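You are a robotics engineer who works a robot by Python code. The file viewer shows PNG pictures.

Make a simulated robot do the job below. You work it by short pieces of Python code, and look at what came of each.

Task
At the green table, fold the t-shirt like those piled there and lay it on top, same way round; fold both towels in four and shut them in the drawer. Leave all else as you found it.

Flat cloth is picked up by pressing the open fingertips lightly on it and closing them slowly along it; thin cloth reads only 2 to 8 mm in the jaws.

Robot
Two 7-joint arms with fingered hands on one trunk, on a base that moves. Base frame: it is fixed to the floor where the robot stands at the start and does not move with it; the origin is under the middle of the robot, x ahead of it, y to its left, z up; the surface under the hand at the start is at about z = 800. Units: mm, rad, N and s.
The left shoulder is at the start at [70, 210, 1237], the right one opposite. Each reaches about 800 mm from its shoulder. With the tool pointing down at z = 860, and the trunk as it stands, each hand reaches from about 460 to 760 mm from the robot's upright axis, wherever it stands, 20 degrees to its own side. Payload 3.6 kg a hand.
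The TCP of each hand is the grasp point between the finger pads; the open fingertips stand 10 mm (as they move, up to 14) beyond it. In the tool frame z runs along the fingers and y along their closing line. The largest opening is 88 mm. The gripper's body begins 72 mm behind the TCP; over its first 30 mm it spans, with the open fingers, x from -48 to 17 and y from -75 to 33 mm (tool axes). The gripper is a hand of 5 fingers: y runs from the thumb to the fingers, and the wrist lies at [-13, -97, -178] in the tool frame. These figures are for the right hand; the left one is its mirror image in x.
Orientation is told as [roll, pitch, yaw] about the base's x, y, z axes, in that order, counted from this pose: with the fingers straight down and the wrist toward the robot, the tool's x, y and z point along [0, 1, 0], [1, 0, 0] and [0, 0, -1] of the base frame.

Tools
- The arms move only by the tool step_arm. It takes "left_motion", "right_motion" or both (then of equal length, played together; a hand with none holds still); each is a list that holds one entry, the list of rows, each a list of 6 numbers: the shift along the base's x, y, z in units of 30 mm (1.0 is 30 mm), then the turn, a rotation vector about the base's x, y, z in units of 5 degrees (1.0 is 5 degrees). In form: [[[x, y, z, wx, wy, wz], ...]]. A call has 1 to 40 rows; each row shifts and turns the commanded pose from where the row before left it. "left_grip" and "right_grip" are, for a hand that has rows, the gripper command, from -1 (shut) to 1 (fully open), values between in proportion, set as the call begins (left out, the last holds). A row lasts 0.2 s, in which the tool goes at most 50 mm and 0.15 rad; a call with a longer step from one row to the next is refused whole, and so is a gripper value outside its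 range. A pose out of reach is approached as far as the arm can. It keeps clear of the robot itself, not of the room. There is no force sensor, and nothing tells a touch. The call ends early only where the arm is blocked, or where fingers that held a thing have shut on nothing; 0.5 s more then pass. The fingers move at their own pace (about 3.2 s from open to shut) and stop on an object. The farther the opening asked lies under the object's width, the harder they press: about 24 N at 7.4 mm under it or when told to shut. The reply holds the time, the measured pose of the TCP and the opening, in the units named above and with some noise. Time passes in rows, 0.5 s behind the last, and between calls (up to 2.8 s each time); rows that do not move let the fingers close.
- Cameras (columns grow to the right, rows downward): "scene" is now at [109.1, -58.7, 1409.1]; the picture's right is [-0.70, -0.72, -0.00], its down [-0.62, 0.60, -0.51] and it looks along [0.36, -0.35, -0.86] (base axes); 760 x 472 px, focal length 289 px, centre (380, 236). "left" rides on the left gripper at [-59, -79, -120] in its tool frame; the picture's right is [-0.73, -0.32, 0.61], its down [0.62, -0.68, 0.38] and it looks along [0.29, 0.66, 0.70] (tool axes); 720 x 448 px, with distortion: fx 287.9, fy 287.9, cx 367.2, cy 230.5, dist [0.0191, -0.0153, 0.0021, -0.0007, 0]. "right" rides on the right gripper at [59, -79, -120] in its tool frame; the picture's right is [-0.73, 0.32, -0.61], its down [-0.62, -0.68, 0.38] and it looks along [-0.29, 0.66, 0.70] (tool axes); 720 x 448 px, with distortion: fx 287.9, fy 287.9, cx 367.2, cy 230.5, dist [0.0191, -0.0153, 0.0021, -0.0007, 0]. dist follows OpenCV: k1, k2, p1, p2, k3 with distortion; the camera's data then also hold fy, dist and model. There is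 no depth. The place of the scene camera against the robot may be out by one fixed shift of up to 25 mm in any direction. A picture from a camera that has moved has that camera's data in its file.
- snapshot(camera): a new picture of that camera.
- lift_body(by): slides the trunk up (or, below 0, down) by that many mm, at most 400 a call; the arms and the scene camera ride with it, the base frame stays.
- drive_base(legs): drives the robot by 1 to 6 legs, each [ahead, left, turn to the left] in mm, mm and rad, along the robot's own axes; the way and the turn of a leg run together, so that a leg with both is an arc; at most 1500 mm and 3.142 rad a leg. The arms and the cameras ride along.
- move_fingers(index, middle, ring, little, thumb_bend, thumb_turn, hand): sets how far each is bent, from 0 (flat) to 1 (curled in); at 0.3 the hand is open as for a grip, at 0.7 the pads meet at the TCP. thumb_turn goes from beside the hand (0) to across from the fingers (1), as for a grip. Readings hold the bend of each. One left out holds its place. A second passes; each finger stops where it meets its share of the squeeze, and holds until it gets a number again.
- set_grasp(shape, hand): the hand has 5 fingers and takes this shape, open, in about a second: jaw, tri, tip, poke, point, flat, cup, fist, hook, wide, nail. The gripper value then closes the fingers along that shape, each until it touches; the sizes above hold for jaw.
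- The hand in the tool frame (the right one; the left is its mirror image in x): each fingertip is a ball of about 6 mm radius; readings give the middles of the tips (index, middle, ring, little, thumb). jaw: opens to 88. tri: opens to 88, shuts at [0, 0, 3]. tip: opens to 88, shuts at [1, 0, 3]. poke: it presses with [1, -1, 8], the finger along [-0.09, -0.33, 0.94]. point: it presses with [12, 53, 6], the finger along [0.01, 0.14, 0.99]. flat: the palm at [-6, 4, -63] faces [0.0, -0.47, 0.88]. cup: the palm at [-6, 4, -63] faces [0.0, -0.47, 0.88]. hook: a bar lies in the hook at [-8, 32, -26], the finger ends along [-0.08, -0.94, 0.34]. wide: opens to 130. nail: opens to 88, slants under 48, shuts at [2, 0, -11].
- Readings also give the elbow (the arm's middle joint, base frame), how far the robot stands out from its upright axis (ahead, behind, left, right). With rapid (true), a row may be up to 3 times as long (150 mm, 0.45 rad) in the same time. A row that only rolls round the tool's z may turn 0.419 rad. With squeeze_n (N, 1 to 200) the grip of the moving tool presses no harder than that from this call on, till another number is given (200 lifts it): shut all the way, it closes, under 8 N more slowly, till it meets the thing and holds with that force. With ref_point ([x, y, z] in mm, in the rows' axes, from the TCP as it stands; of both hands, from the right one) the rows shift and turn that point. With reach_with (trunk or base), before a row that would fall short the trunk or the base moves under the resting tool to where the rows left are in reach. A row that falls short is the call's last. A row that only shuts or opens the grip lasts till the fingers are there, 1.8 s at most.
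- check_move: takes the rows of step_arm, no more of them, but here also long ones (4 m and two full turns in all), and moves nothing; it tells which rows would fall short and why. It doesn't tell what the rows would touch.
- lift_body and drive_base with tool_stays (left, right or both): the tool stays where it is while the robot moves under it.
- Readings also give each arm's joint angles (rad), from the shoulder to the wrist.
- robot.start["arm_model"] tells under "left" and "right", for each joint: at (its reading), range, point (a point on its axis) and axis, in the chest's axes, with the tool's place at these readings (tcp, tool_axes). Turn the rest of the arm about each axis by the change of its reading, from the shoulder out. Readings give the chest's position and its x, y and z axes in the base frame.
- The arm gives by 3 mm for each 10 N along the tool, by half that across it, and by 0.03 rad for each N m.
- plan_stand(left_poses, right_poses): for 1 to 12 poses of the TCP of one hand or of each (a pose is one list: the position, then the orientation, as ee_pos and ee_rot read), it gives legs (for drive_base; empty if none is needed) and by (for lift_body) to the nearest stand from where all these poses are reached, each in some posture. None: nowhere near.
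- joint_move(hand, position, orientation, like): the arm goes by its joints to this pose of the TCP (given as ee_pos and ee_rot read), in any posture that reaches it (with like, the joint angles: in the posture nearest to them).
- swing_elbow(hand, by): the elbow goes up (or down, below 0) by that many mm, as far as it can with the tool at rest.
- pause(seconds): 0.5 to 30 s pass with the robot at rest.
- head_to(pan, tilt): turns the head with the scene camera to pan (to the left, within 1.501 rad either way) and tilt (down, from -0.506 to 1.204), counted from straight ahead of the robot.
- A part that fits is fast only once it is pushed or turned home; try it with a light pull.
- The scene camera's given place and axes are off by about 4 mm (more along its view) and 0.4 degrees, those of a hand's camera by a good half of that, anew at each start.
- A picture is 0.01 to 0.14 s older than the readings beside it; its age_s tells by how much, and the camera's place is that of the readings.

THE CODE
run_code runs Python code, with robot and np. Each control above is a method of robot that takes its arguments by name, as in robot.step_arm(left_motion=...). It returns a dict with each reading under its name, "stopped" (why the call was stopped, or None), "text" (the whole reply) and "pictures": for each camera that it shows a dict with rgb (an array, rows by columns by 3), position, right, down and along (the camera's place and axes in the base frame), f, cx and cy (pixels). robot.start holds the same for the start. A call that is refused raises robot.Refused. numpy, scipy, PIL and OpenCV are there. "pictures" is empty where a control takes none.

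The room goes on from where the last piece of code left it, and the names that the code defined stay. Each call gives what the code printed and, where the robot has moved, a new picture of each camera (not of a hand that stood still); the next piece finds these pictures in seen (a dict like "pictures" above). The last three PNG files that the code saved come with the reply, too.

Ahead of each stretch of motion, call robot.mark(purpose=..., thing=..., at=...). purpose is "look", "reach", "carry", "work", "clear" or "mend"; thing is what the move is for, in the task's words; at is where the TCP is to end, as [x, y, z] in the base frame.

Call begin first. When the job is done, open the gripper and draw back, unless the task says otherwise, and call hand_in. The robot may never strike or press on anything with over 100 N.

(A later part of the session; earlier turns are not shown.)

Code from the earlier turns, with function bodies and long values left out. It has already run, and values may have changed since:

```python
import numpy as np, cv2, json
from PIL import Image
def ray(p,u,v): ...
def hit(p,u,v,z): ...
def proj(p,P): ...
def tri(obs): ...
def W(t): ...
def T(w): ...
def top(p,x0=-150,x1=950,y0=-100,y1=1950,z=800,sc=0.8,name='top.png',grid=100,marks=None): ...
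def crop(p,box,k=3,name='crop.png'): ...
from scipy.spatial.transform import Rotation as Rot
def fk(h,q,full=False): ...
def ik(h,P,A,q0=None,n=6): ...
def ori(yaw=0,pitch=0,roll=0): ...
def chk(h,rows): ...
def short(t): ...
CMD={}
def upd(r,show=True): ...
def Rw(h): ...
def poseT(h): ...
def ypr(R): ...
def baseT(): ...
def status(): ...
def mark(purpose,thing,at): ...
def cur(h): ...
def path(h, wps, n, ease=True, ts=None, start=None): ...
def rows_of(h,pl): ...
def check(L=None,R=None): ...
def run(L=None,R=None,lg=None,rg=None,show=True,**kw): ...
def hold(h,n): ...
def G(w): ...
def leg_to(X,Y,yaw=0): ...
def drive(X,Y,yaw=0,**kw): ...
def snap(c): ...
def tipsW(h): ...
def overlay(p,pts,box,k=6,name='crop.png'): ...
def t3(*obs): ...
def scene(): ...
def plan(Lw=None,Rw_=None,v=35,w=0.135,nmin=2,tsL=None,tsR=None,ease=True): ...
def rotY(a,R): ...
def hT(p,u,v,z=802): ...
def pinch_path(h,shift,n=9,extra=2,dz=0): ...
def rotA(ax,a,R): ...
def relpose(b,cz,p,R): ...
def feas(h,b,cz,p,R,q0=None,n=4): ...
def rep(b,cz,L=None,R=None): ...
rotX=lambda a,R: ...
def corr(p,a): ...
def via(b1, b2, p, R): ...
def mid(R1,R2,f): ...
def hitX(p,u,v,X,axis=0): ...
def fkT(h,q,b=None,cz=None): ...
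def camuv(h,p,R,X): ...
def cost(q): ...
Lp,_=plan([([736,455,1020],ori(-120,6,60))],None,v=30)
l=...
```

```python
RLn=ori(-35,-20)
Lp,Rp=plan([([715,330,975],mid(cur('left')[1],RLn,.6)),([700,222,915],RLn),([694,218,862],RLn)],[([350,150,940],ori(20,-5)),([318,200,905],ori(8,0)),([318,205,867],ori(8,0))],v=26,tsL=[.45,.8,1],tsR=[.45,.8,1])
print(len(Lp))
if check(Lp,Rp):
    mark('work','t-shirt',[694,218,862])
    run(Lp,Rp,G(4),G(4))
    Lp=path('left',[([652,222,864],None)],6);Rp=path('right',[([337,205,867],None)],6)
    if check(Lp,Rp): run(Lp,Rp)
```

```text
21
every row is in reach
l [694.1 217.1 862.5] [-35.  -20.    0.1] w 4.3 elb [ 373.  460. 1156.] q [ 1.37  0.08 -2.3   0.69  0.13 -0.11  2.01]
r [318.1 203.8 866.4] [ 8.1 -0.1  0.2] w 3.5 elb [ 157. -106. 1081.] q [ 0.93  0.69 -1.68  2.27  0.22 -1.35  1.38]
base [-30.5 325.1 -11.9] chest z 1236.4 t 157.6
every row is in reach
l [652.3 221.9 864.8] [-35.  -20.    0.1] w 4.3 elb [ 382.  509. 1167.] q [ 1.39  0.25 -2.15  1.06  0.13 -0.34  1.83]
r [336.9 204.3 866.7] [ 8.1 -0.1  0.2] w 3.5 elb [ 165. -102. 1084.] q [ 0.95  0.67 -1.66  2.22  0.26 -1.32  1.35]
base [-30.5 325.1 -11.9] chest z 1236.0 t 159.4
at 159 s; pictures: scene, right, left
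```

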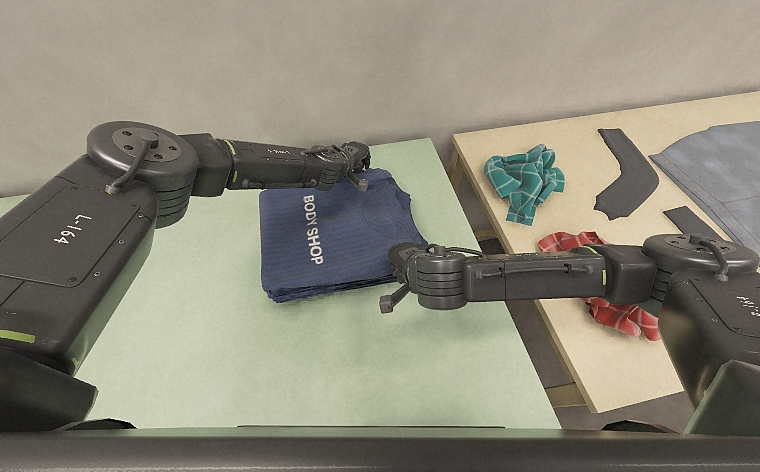

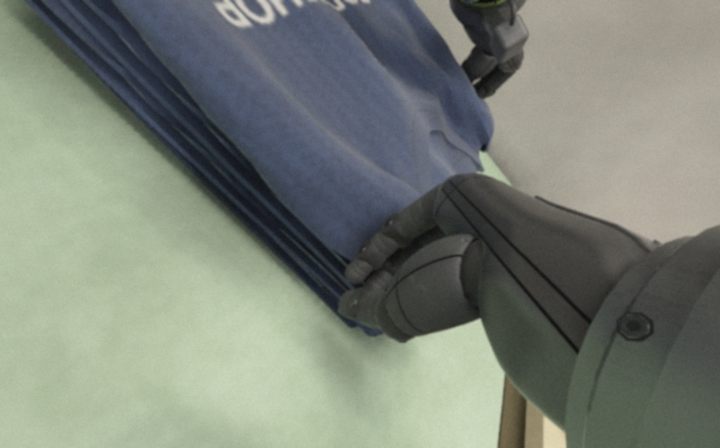

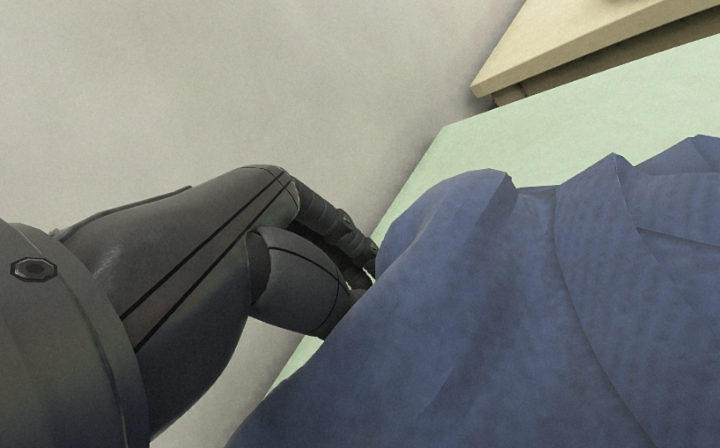

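```python
def relT(p,R=None,b=None):
    b=baseT() if b is None else b;Rb=Rot.from_euler('z',b[2],degrees=True).as_matrix()
    return Rb@np.array(p,float)+[b[0],b[1],0],(None if R is None else Rb@R)
eL=relT([450,270,960],ori(-25,-18));eR=relT([440,-280,960],ori(25,-18))
Lp,Rp=plan([([675,220,868],None),([675,235,950],None),([590,420,985],mid(RLn,eL[1],.5)),eL],[([320,204,870],None),([322,170,935],mid(cur('right')[1],eR[1],.4)),eR],v=34,tsL=[.12,.32,.65,1],tsR=[.15,.45,1])
print(len(Lp))
if check(Lp,Rp):
    mark('clear','t-shirt',eL[0])
    run(Lp,Rp,G(60),G(60))
    S=scene();top(S,200,850,-50,700,z=872,sc=1.5,grid=50);crop(S,(240,140,460,320),5,'a.png')
```

```text
31
every row is in reach
l [465.5 496.6 960.4] [-36.7 -18.1  -0.1] w 60.1 elb [ 191.  805. 1224.] q [ 1.68  1.5  -2.2   2.24  0.3  -0.38  1.12]
r [343.4 -40.6 959.5] [ 13.  -17.8  -0.2] w 61.6 elb [ -39. -200. 1220.] q [ 1.07  1.56 -1.59  2.24  0.39 -0.36  0.99]
base [-30.5 325.1 -11.9] chest z 1236.1 t 167.4
at 167 s; pictures: scene, right, left, top.png, a.png
```

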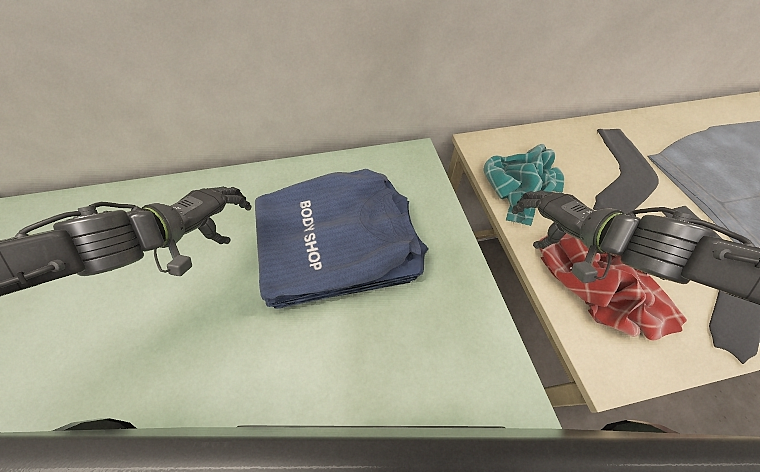

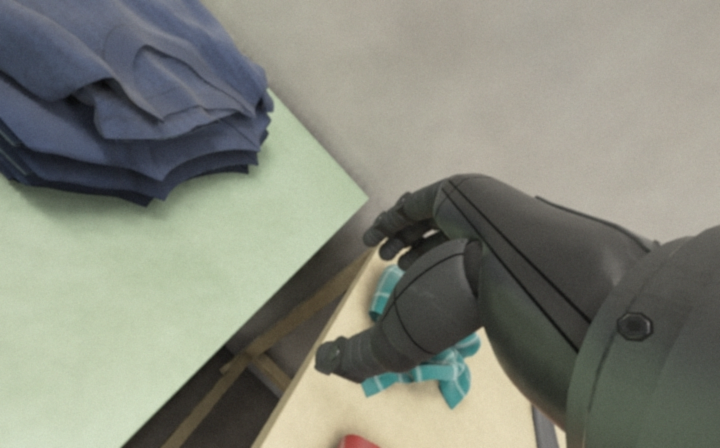

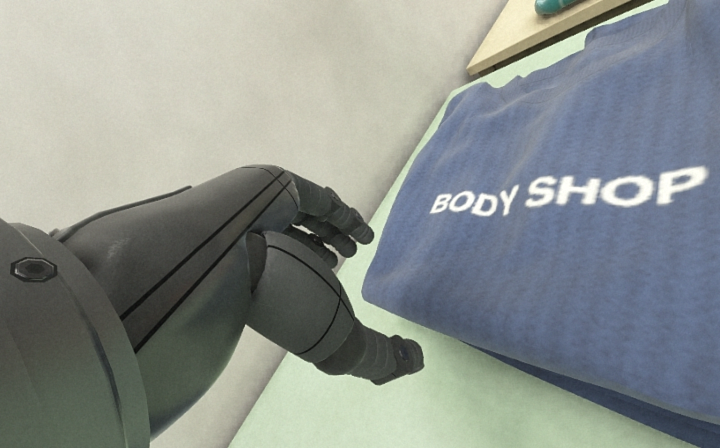

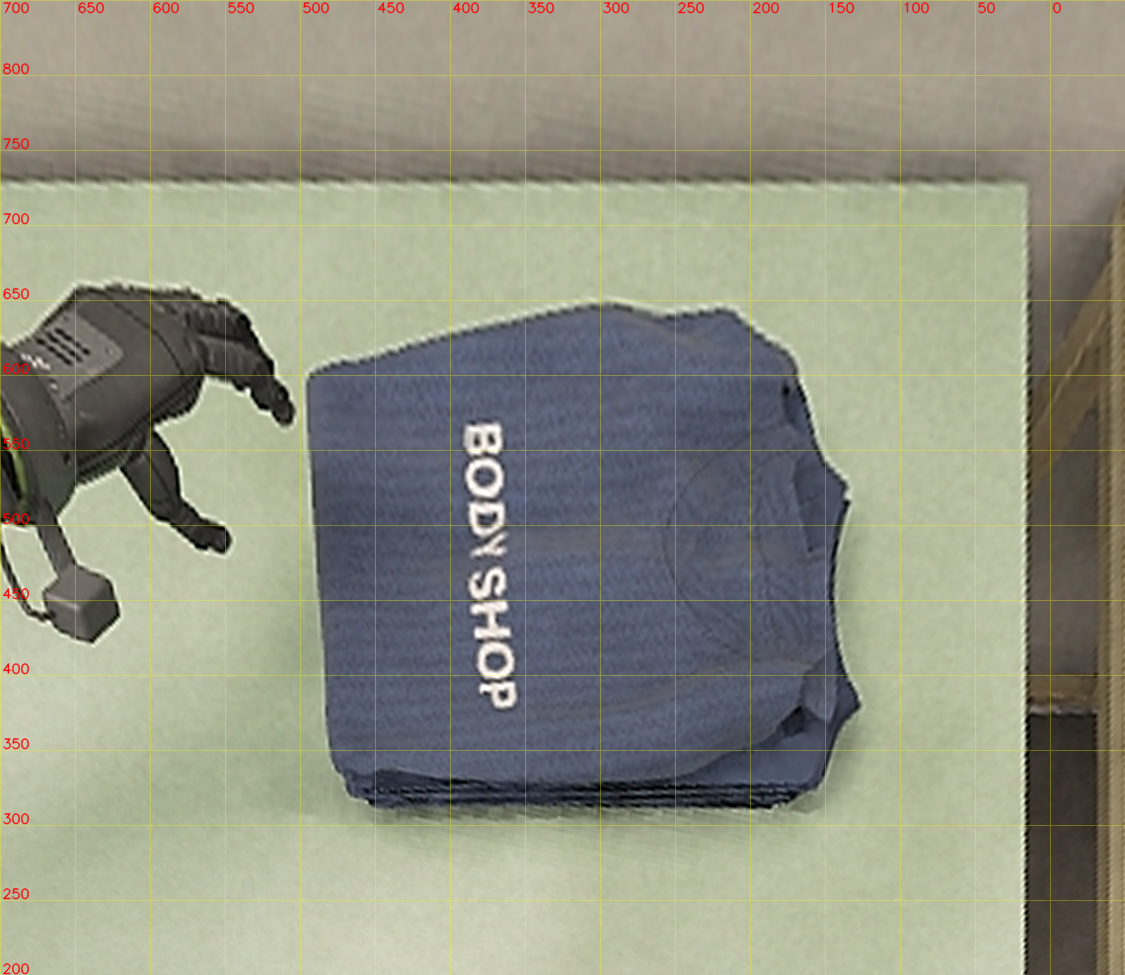

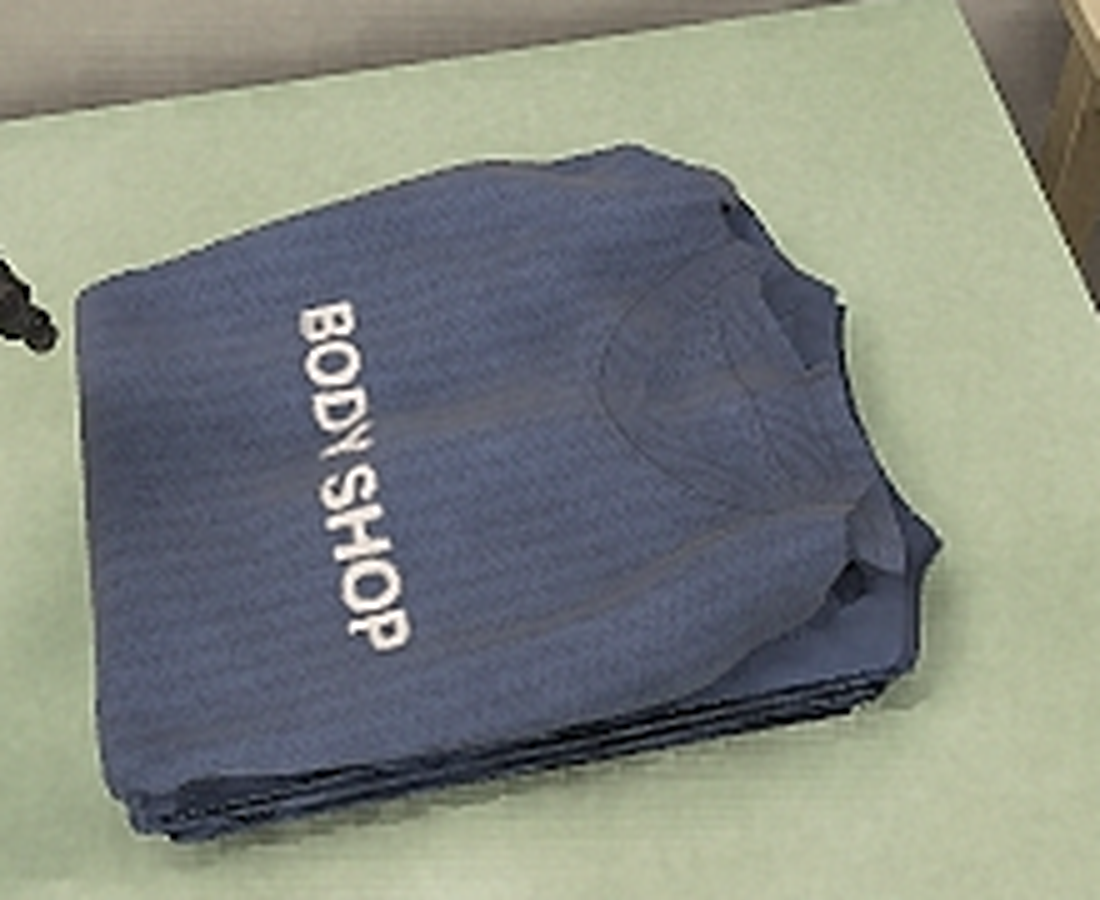

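```python
print(leg_to(-290,1480,0))
mark('reach','white towel',[160,1750,960])
drive(-290,1480,0)
S=scene();crop(S,(230,110,390,300),6,'a.png')
```

```text
[-378.0396608316862, 1123.8899236230102, 0.20693813045896003]
l [ 172.2 1742.6  959.9] [-25.6 -18.   -0.1] w 60.1 elb [-156. 1993. 1224.] q [ 1.67  1.49 -2.2   2.24  0.3  -0.38  1.12]
r [ 155.7 1192.2  959. ] [ 24.1 -17.8  -0.2] w 61.6 elb [-190.  962. 1220.] q [ 1.07  1.56 -1.59  2.24  0.39 -0.36  0.99]
base [-2.8120e+02  1.4818e+03 -6.0000e-01] chest z 1236.1 t 173.5
at 174 s; pictures: scene, right, left, a.png
```

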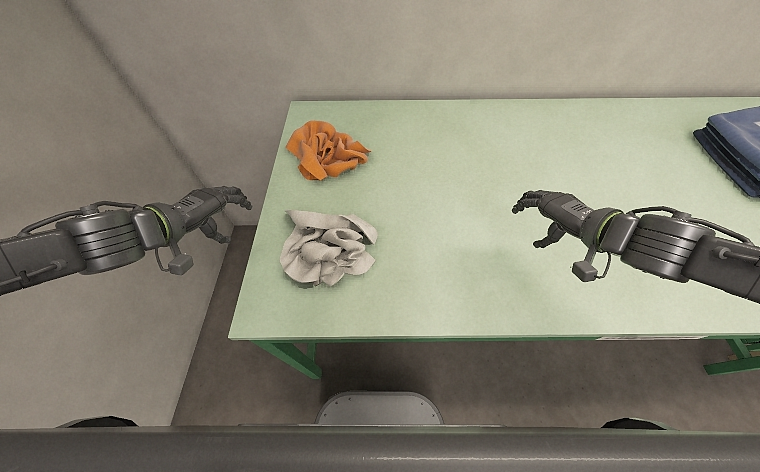

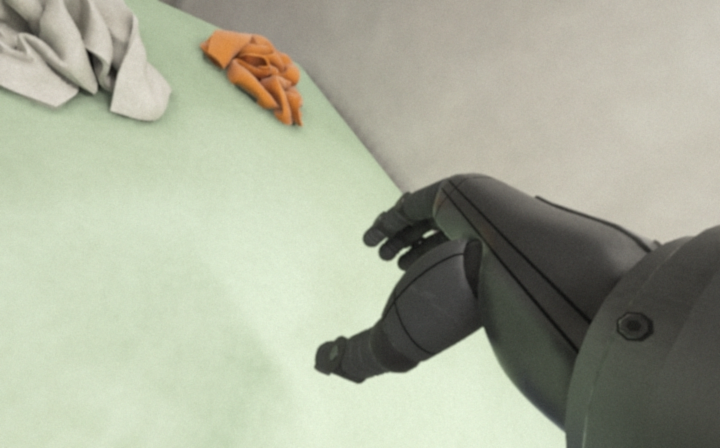

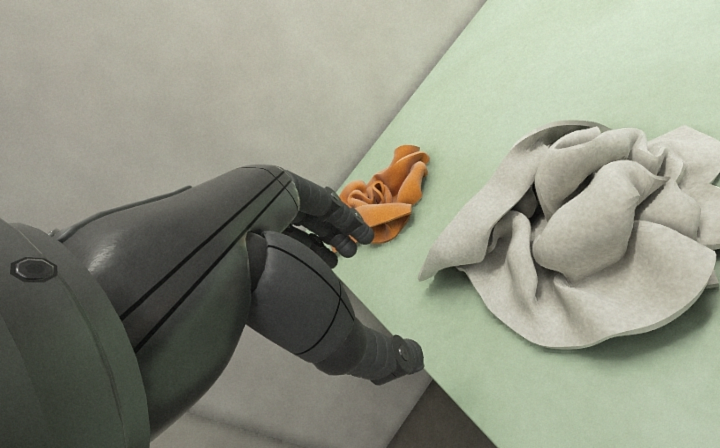

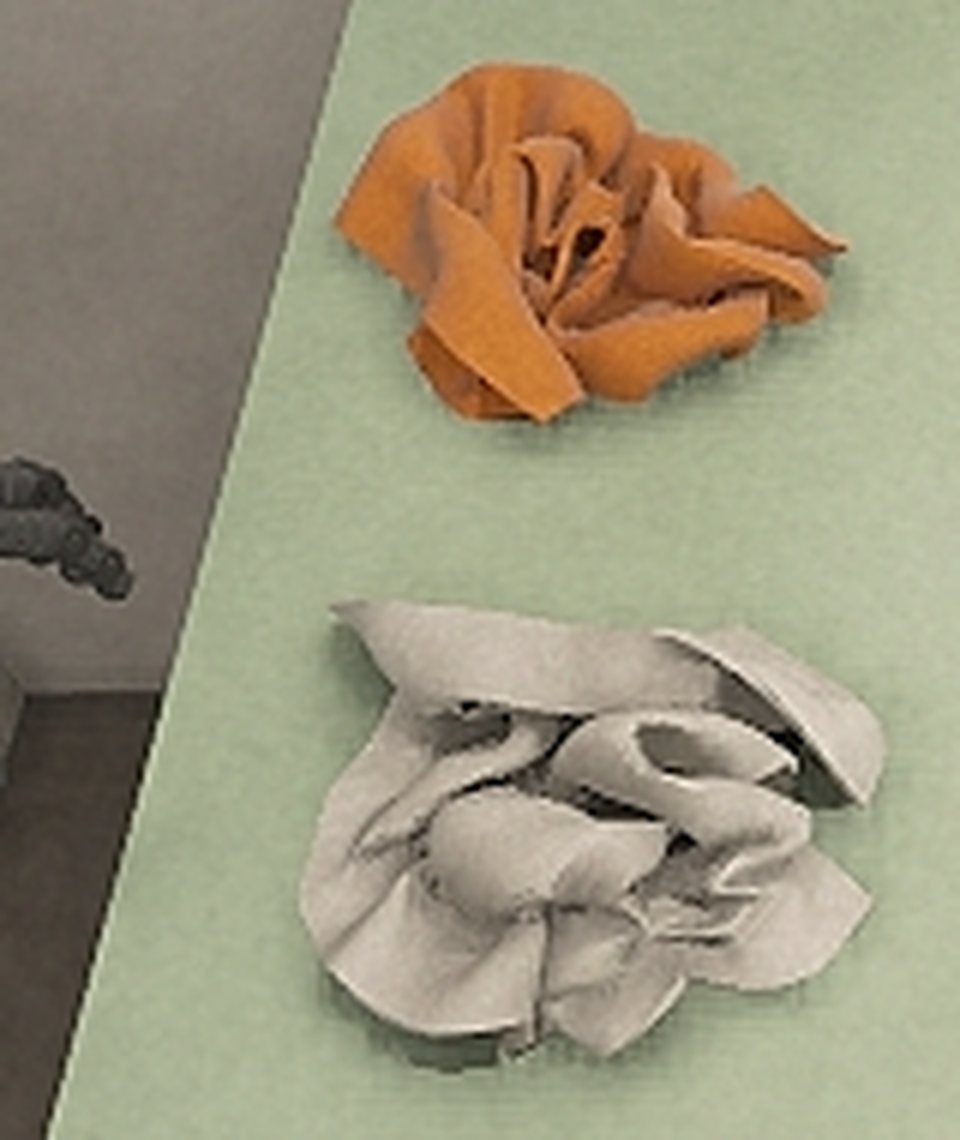

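```python
Lw5=seen['left'];Rw5=seen['right'];S5=S
crop(Lw5,(400,100,720,370),4.5,'a.png');crop(Rw5,(0,0,320,140),5,'b.png')
print(T(Lw5['position']),T(Rw5['position']),T(S5['position']))
A=t3((Lw5,419,279),(S5,285,211))
B=t3((Rw5,110,112),(S5,374,244))
C=t3((Rw5,57,107),(S5,375.5,260))
```

```text
[  45.46335975 1738.31104608 1049.5       ] [  28.73125591 1200.51179292 1049.3       ] [-153.20050656 1470.83041881 1411.2       ]
[ 307.  1711.   818.4] [1.3 1.3]
[ 212.5 1481.   802.8] [0.1 0.1]
[ 168.2 1477.4  805.2] [1.3 1.3]
at 174 s; pictures: a.png, b.png
```

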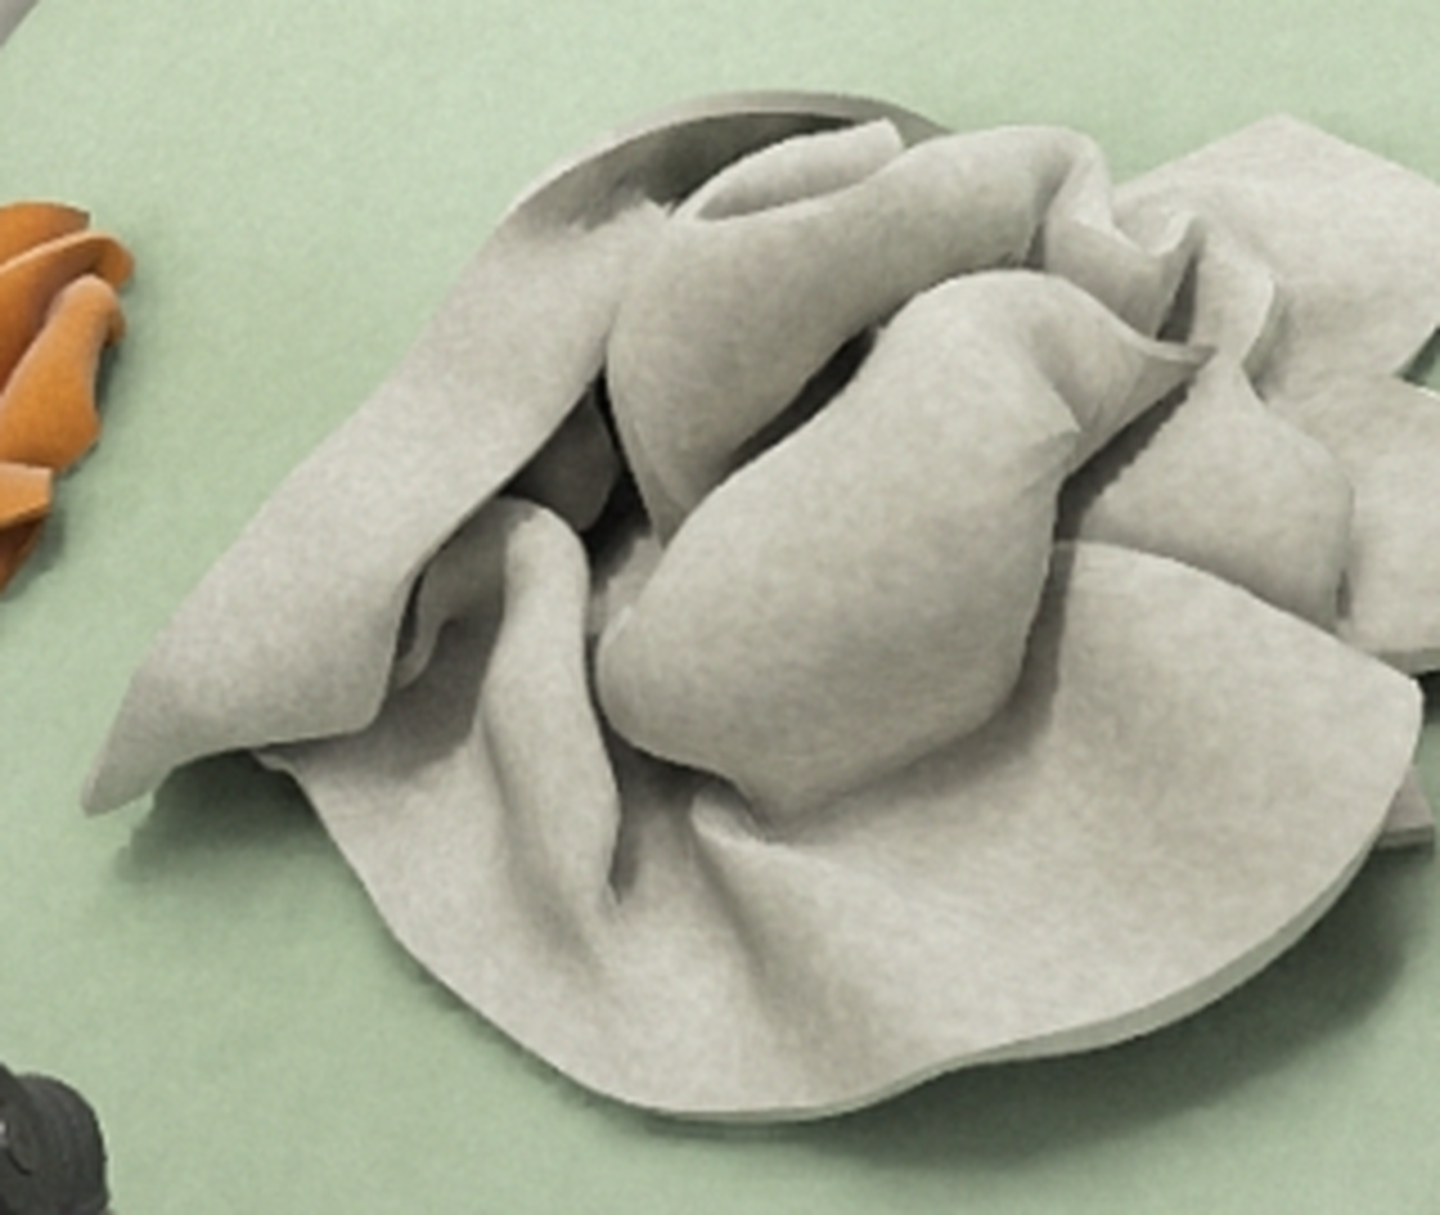

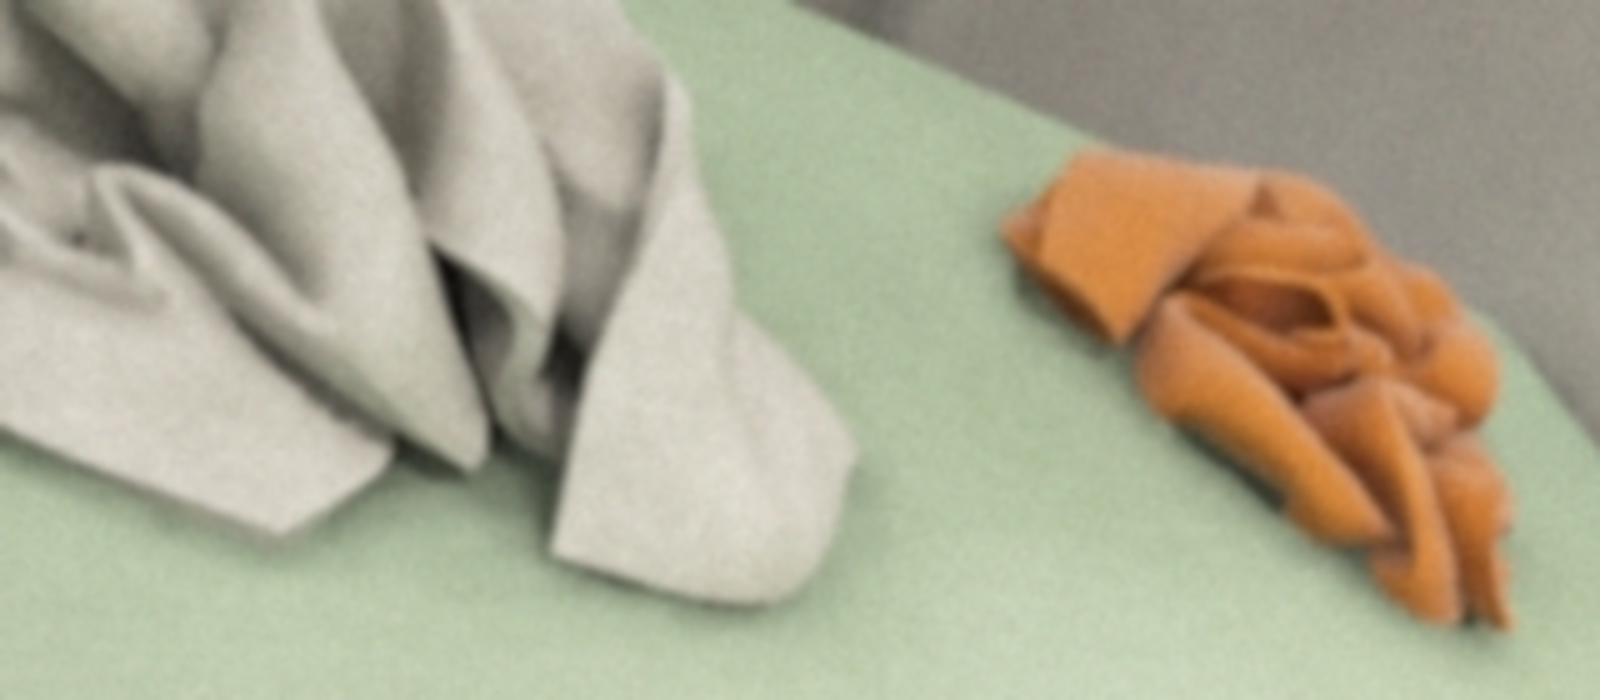

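```python
t3((Lw5,482,261),(S5,296.7,226.7));t3((Lw5,434,245),(S5,293,210));t3((Lw5,515,145),(S5,340,216));t3((Lw5,455,266),(S5,291,219))
t3((Rw5,152,120),(S5,378,236));t3((Rw5,171,90),(S5,354,215));t3((Rw5,94,93),(S5,364,246));t3((Rw5,78,90),(S5,365,252));t3((Rw5,120,62),(S5,360,232))
top(S5,50,450,1400,1800,z=810,sc=2.6,grid=25);
```

```text
[ 241.8 1666.6  831.9] [4. 4.]
[ 280.6 1676.7  853.9] [0.2 0.2]
[ 247.4 1558.5  873.1] [0.4 0.4]
[ 264.3 1683.1  833.6] [3.7 3.7]
[ 240.5 1469.8  805.5] [5.8 5.8]
[ 302.2 1532.8  804.3] [1.2 1.2]
[ 208.  1505.3  803.6] [1.3 1.3]
[ 191.6 1502.4  806.2] [3. 3.]
[ 225.4 1513.2  840.2] [1.6 1.6]
at 174 s; pictures: top.png
```

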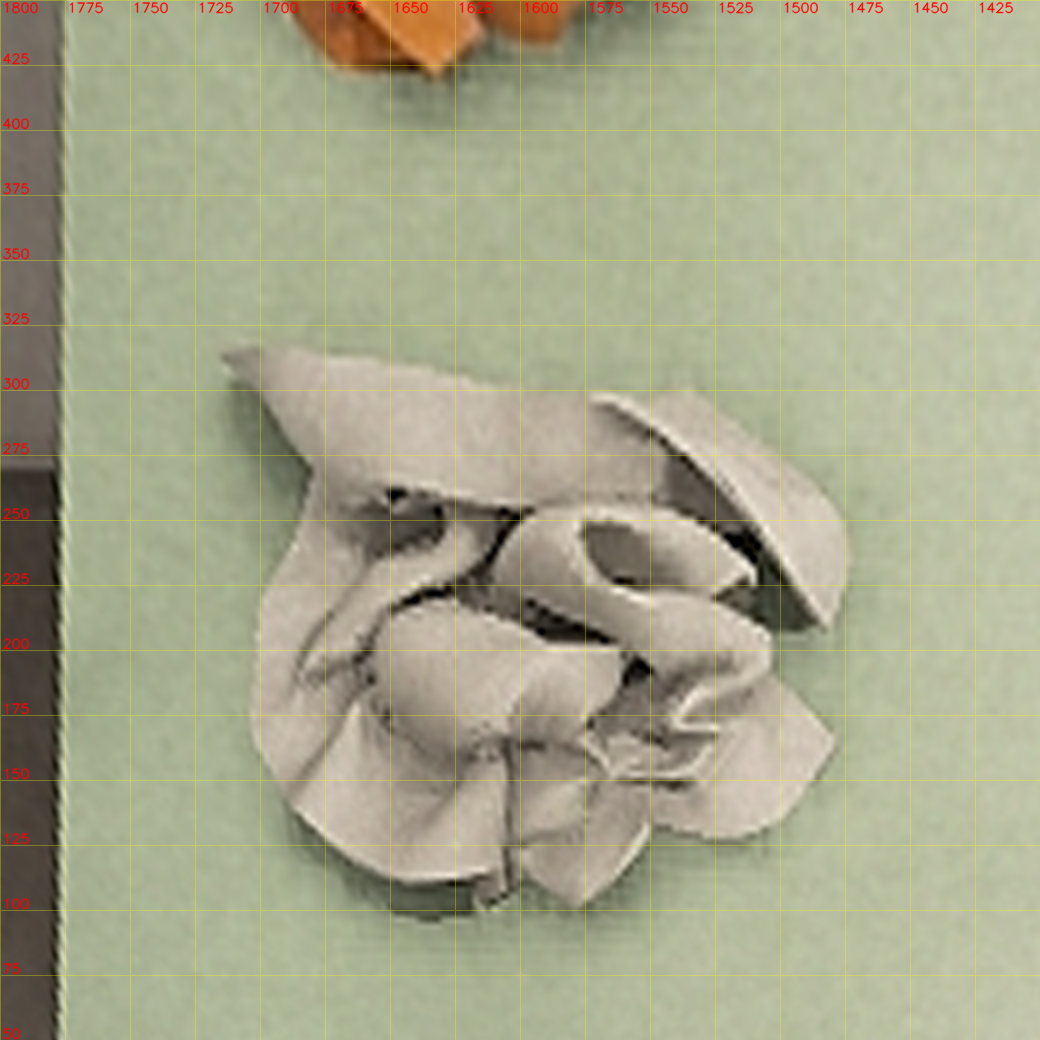

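```python
Lp,Rp=plan([([255,1700,925],ori(-44,-5)),([279,1686,880],ori(-50))],[([205,1430,925],ori(14,-5)),([226,1490,865],ori(10))],v=30,tsL=[.6,1],tsR=[.7,1])
print(len(Lp))
if check(Lp,Rp):
    mark('reach','white towel',[226,1490,865])
    run(Lp,Rp,G(60),G(46))
    l=snap('left');r=snap('right')
    def ov(p,pts,box,k,name=None): return overlay(p,[W(x) for x in pts],box,k,name)
    a=ov(l,[[307,1711,818],[280,1677,854],[264,1683,834],[279,1685,840]],(280,150,560,430),3);b=ov(r,[[212,1481,803],[240,1470,805],[225,1513,840],[226,1490,810]],(200,150,480,430),3)
    Image.fromarray(np.hstack([a,b])).save('a.png')
```

```text
15
every row is in reach
l [ 278.3 1686.5  879.9] [-49.9   0.    0. ] w 60.1 elb [  11. 1904. 1211.] q [ 1.52  0.86 -2.08  1.52  1.84 -0.4  -0.4 ]
r [ 225.  1490.6  865.5] [10.   0.   0.1] w 45.6 elb [  42. 1183. 1089.] q [ 1.05  0.36 -1.56  1.71  0.44 -1.25  1.32]
base [-2.8120e+02  1.4818e+03 -5.0000e-01] chest z 1236.6 t 177.9
at 178 s; pictures: scene, right, left, a.png
```

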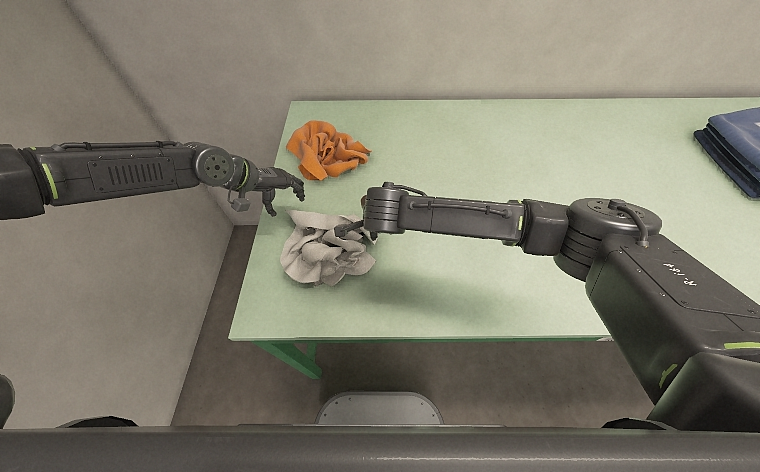

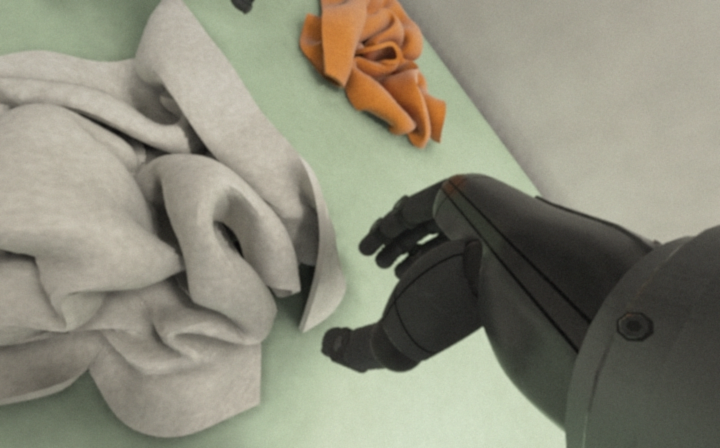

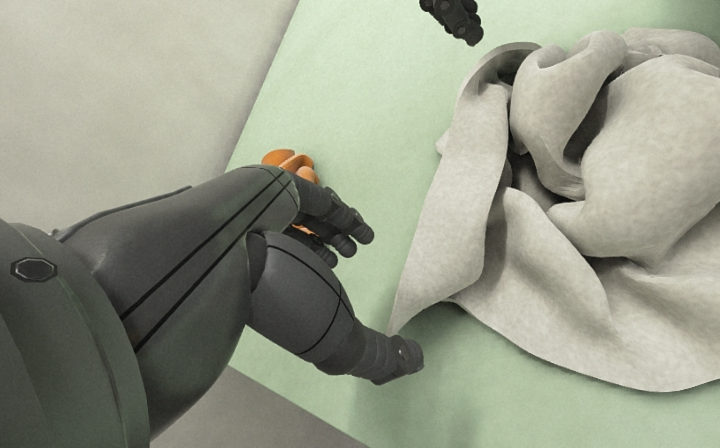

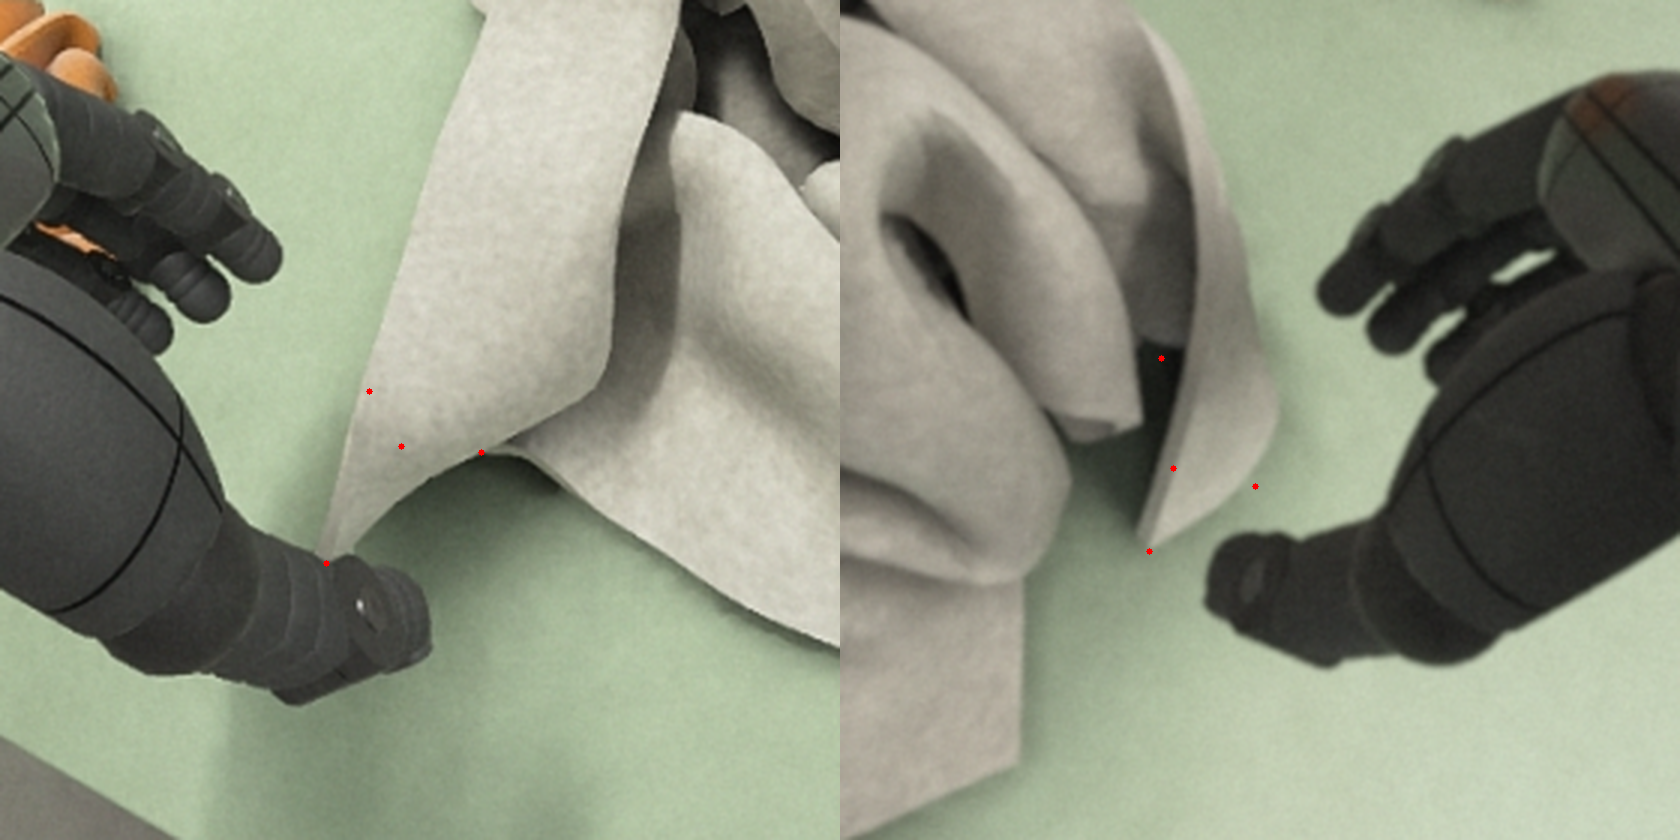

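```python
Lp,Rp=plan([([281,1686,839],None)],[([227,1488,811],None)],v=14)
mark('reach','white towel',[227,1488,811])
run(Lp,Rp)
```

```text
l [ 280.  1686.5  839.8] [-49.9  -0.1   0. ] w 60.1 elb [  17. 1893. 1183.] q [ 1.39  0.82 -2.02  1.42  1.87 -0.36 -0.5 ]
r [ 226.8 1488.6  812.8] [10.  -0.2  0.1] w 45.6 elb [  33. 1193. 1069.] q [ 0.98  0.33 -1.61  1.58  0.35 -1.13  1.35]
base [-2.8120e+02  1.4818e+03 -5.0000e-01] chest z 1235.7 t 179.3
at 179 s; pictures: scene, right, left
```

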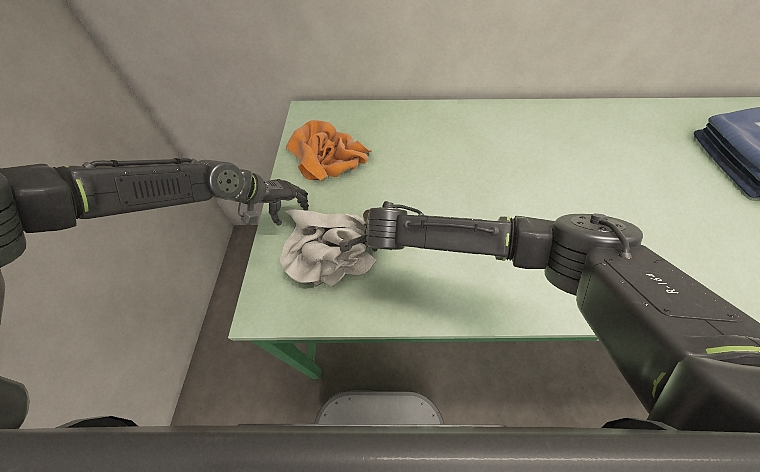

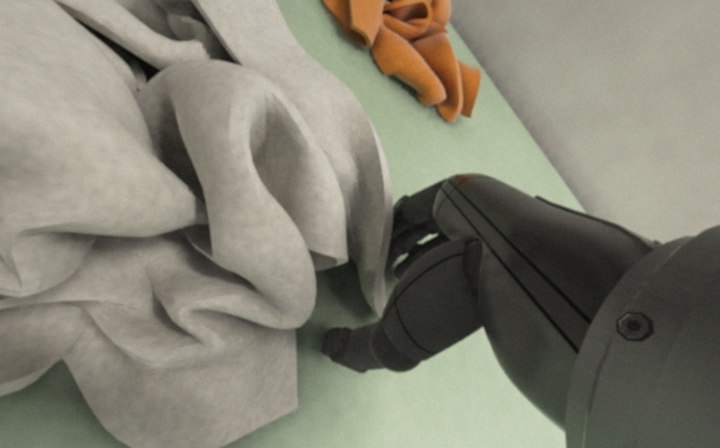

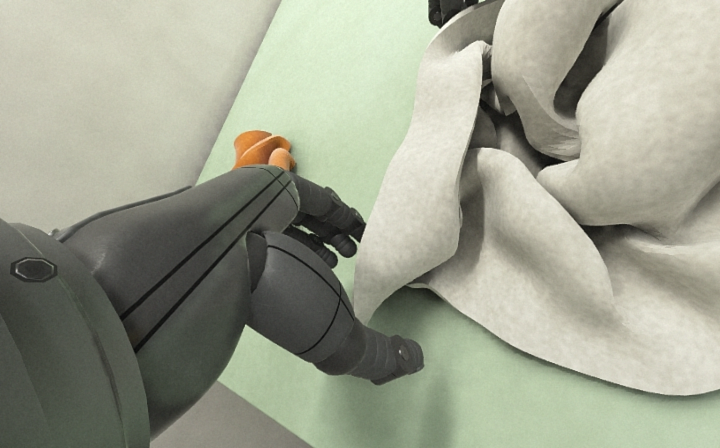

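```python
run(hold('left',11),hold('right',11),-1,-1)
```

```text
l [ 280.  1686.4  839.6] [-49.9   0.    0. ] w 0.0 elb [  17. 1893. 1183.] q [ 1.39  0.82 -2.02  1.42  1.87 -0.36 -0.5 ]
r [ 226.8 1488.7  813.1] [10.  -0.2  0.1] w 0.0 elb [  33. 1193. 1069.] q [ 0.98  0.33 -1.61  1.58  0.35 -1.13  1.35]
base [-2.8120e+02  1.4818e+03 -5.0000e-01] chest z 1235.7 t 184.2
at 184 s; pictures: scene, right, left
```

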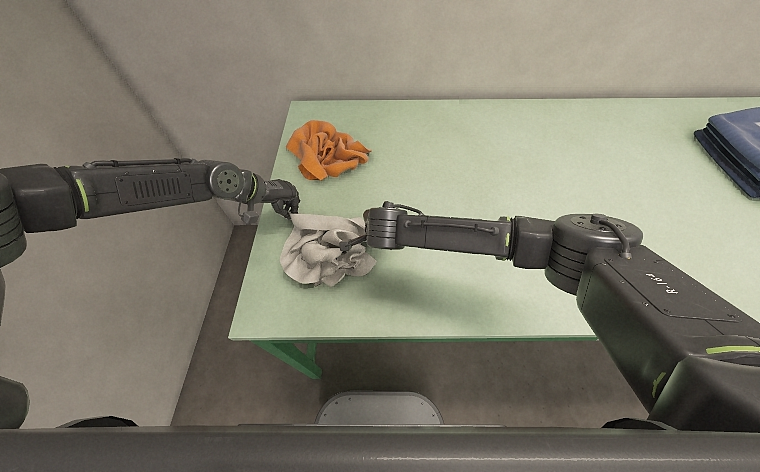

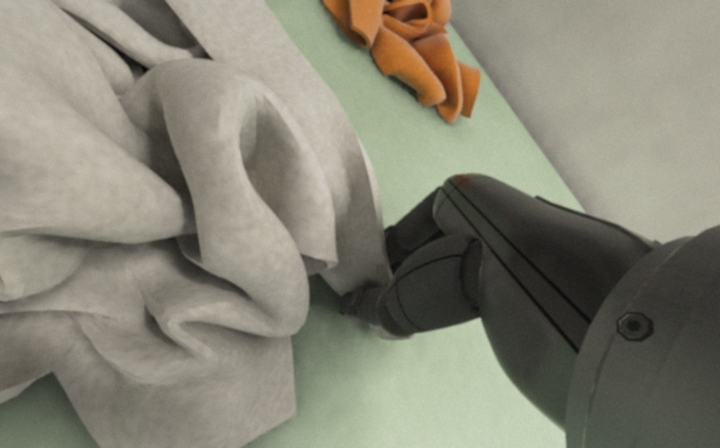

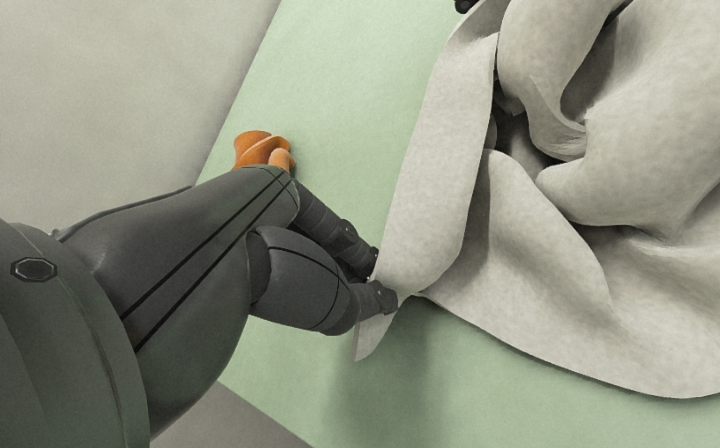

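```python
Lp,Rp=plan([([277,1684,880],None),([250,1665,1010],ori(-30,-15))],[([228,1485,860],None),([250,1445,1010],ori(20,-15))],v=24,tsL=[.28,1],tsR=[.28,1])
print(len(Lp))
if check(Lp,Rp):
    mark('work','white towel',[250,1445,1010])
    run(Lp,Rp)
```

```text
12
every row is in reach
l [ 249.6 1665.2 1010.7] [-30.2 -15.    0.1] w 0.0 elb [ -56. 1957. 1233.] q [ 1.61  1.15 -1.88  2.08  0.79 -0.56  0.85]
r [ 249.3 1444.9 1010.5] [ 19.9 -14.8  -0.1] w 0.0 elb [  34. 1105. 1156.] q [ 1.25  0.64 -1.47  2.04  0.48 -1.18  1.18]
base [-2.8120e+02  1.4818e+03 -5.0000e-01] chest z 1236.8 t 187.2
at 187 s; pictures: scene, right, left
```

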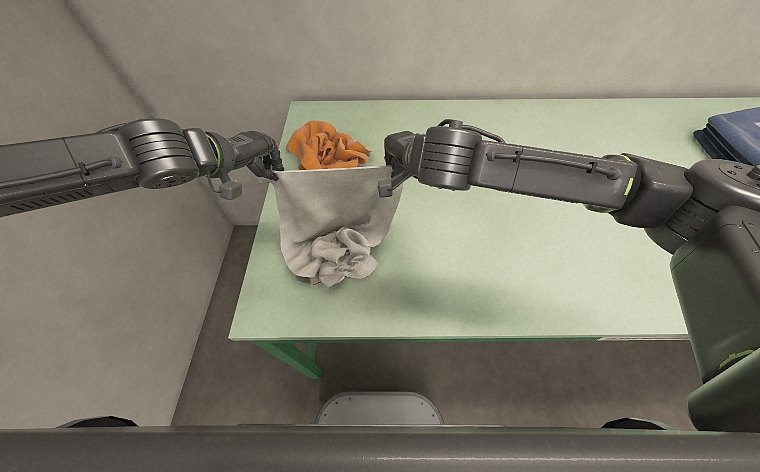

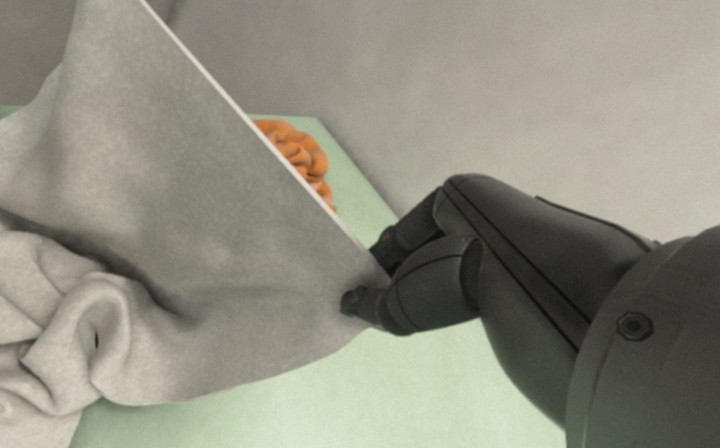

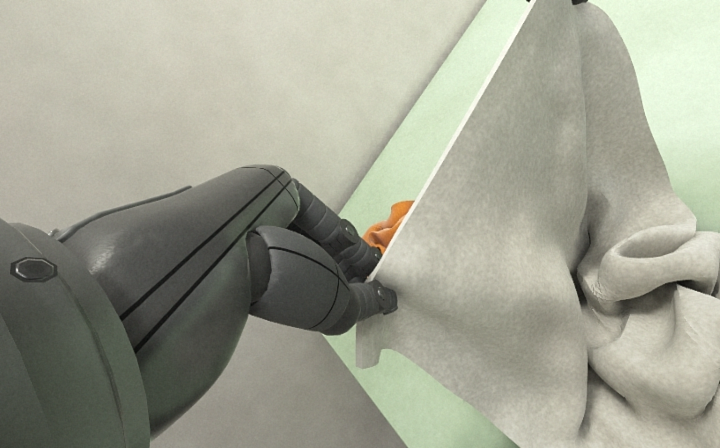

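```python
Lp,Rp=plan([([225,1610,1175],ori(-25,-35))],[([225,1393,1175],ori(25,-35))],v=28)
if check(Lp,Rp):
    mark('work','white towel',[225,1393,1335])
    run(Lp,Rp)
    upd(robot.lift_body(by=160));CMD.clear()
```

```text
every row is in reach
l [ 224.3 1610.  1175.8] [-25.1 -35.1   0. ] w 0.0 elb [ -65. 1961. 1255.] q [ 1.7   1.19 -1.6   2.4   0.55 -0.84  1.24]
r [ 224.8 1393.3 1175.2] [ 25.1 -35.    0.1] w 0.0 elb [ -22. 1030. 1210.] q [ 1.39  0.97 -1.25  2.36  0.53 -1.05  1.14]
base [-2.8120e+02  1.4818e+03 -5.0000e-01] chest z 1237.1 t 190.1
l [ 225.2 1610.  1334.5] [-25.1 -35.1   0. ] w 0.0 elb [ -65. 1962. 1418.] q [ 1.74  1.19 -1.63  2.39  0.55 -0.83  1.25]
r [ 224.8 1393.1 1334.4] [ 25.  -35.    0.2] w 0.0 elb [ -23. 1029. 1372.] q [ 1.4   0.97 -1.27  2.37  0.53 -1.04  1.16]
base [-2.8120e+02  1.4818e+03 -5.0000e-01] chest z 1396.1 t 192.8
at 193 s; pictures: scene, right, left
```

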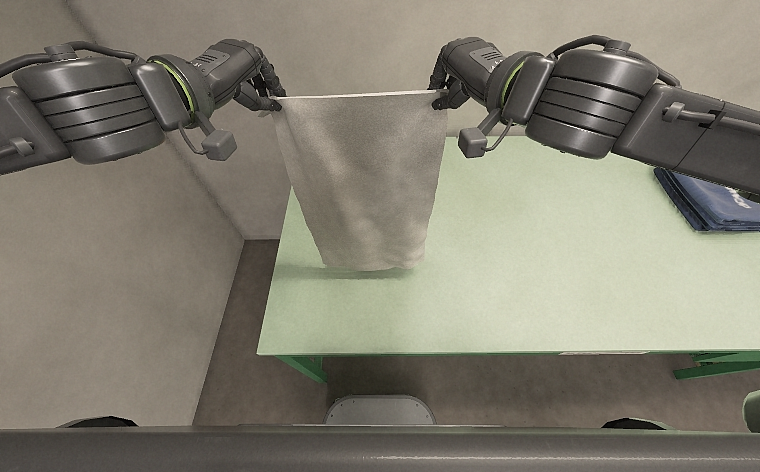

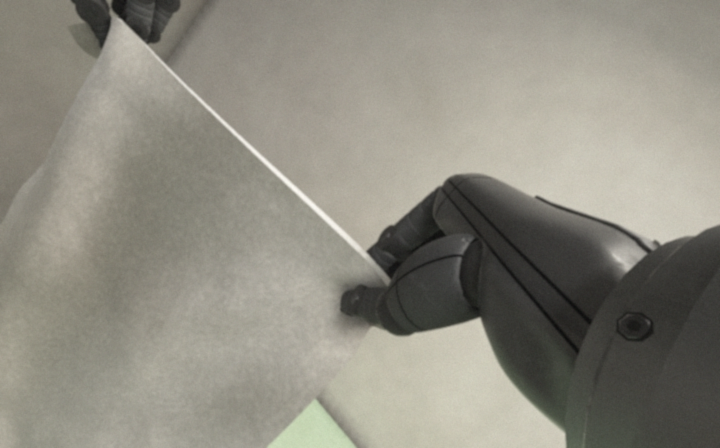

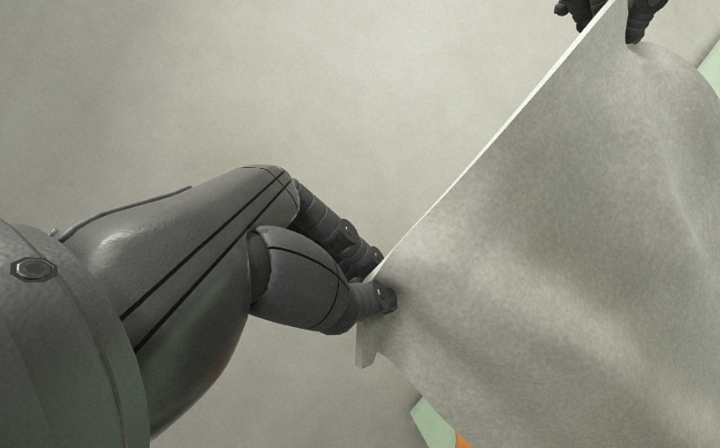

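```python
S=scene()
for X in(215,230,245): print([hitX(S,u,v,X).round() for u,v in[(325,268),(375,271),(423,267),(276,98),(447,90)]])
crop(S,(250,80,470,300),5,'a.png')
```

```text
[array([ 215., 1623.,  830.]), array([ 215., 1481.,  807.]), array([ 215., 1344.,  829.]), array([ 215., 1607., 1344.]), array([ 215., 1378., 1353.])]
[array([ 230., 1629.,  800.]), array([ 230., 1482.,  775.]), array([ 230., 1339.,  799.]), array([ 230., 1612., 1334.]), array([ 230., 1374., 1344.])]
[array([ 245., 1636.,  770.]), array([ 245., 1482.,  744.]), array([ 245., 1334.,  768.]), array([ 245., 1618., 1325.]), array([ 245., 1371., 1335.])]
at 196 s; pictures: a.png
```

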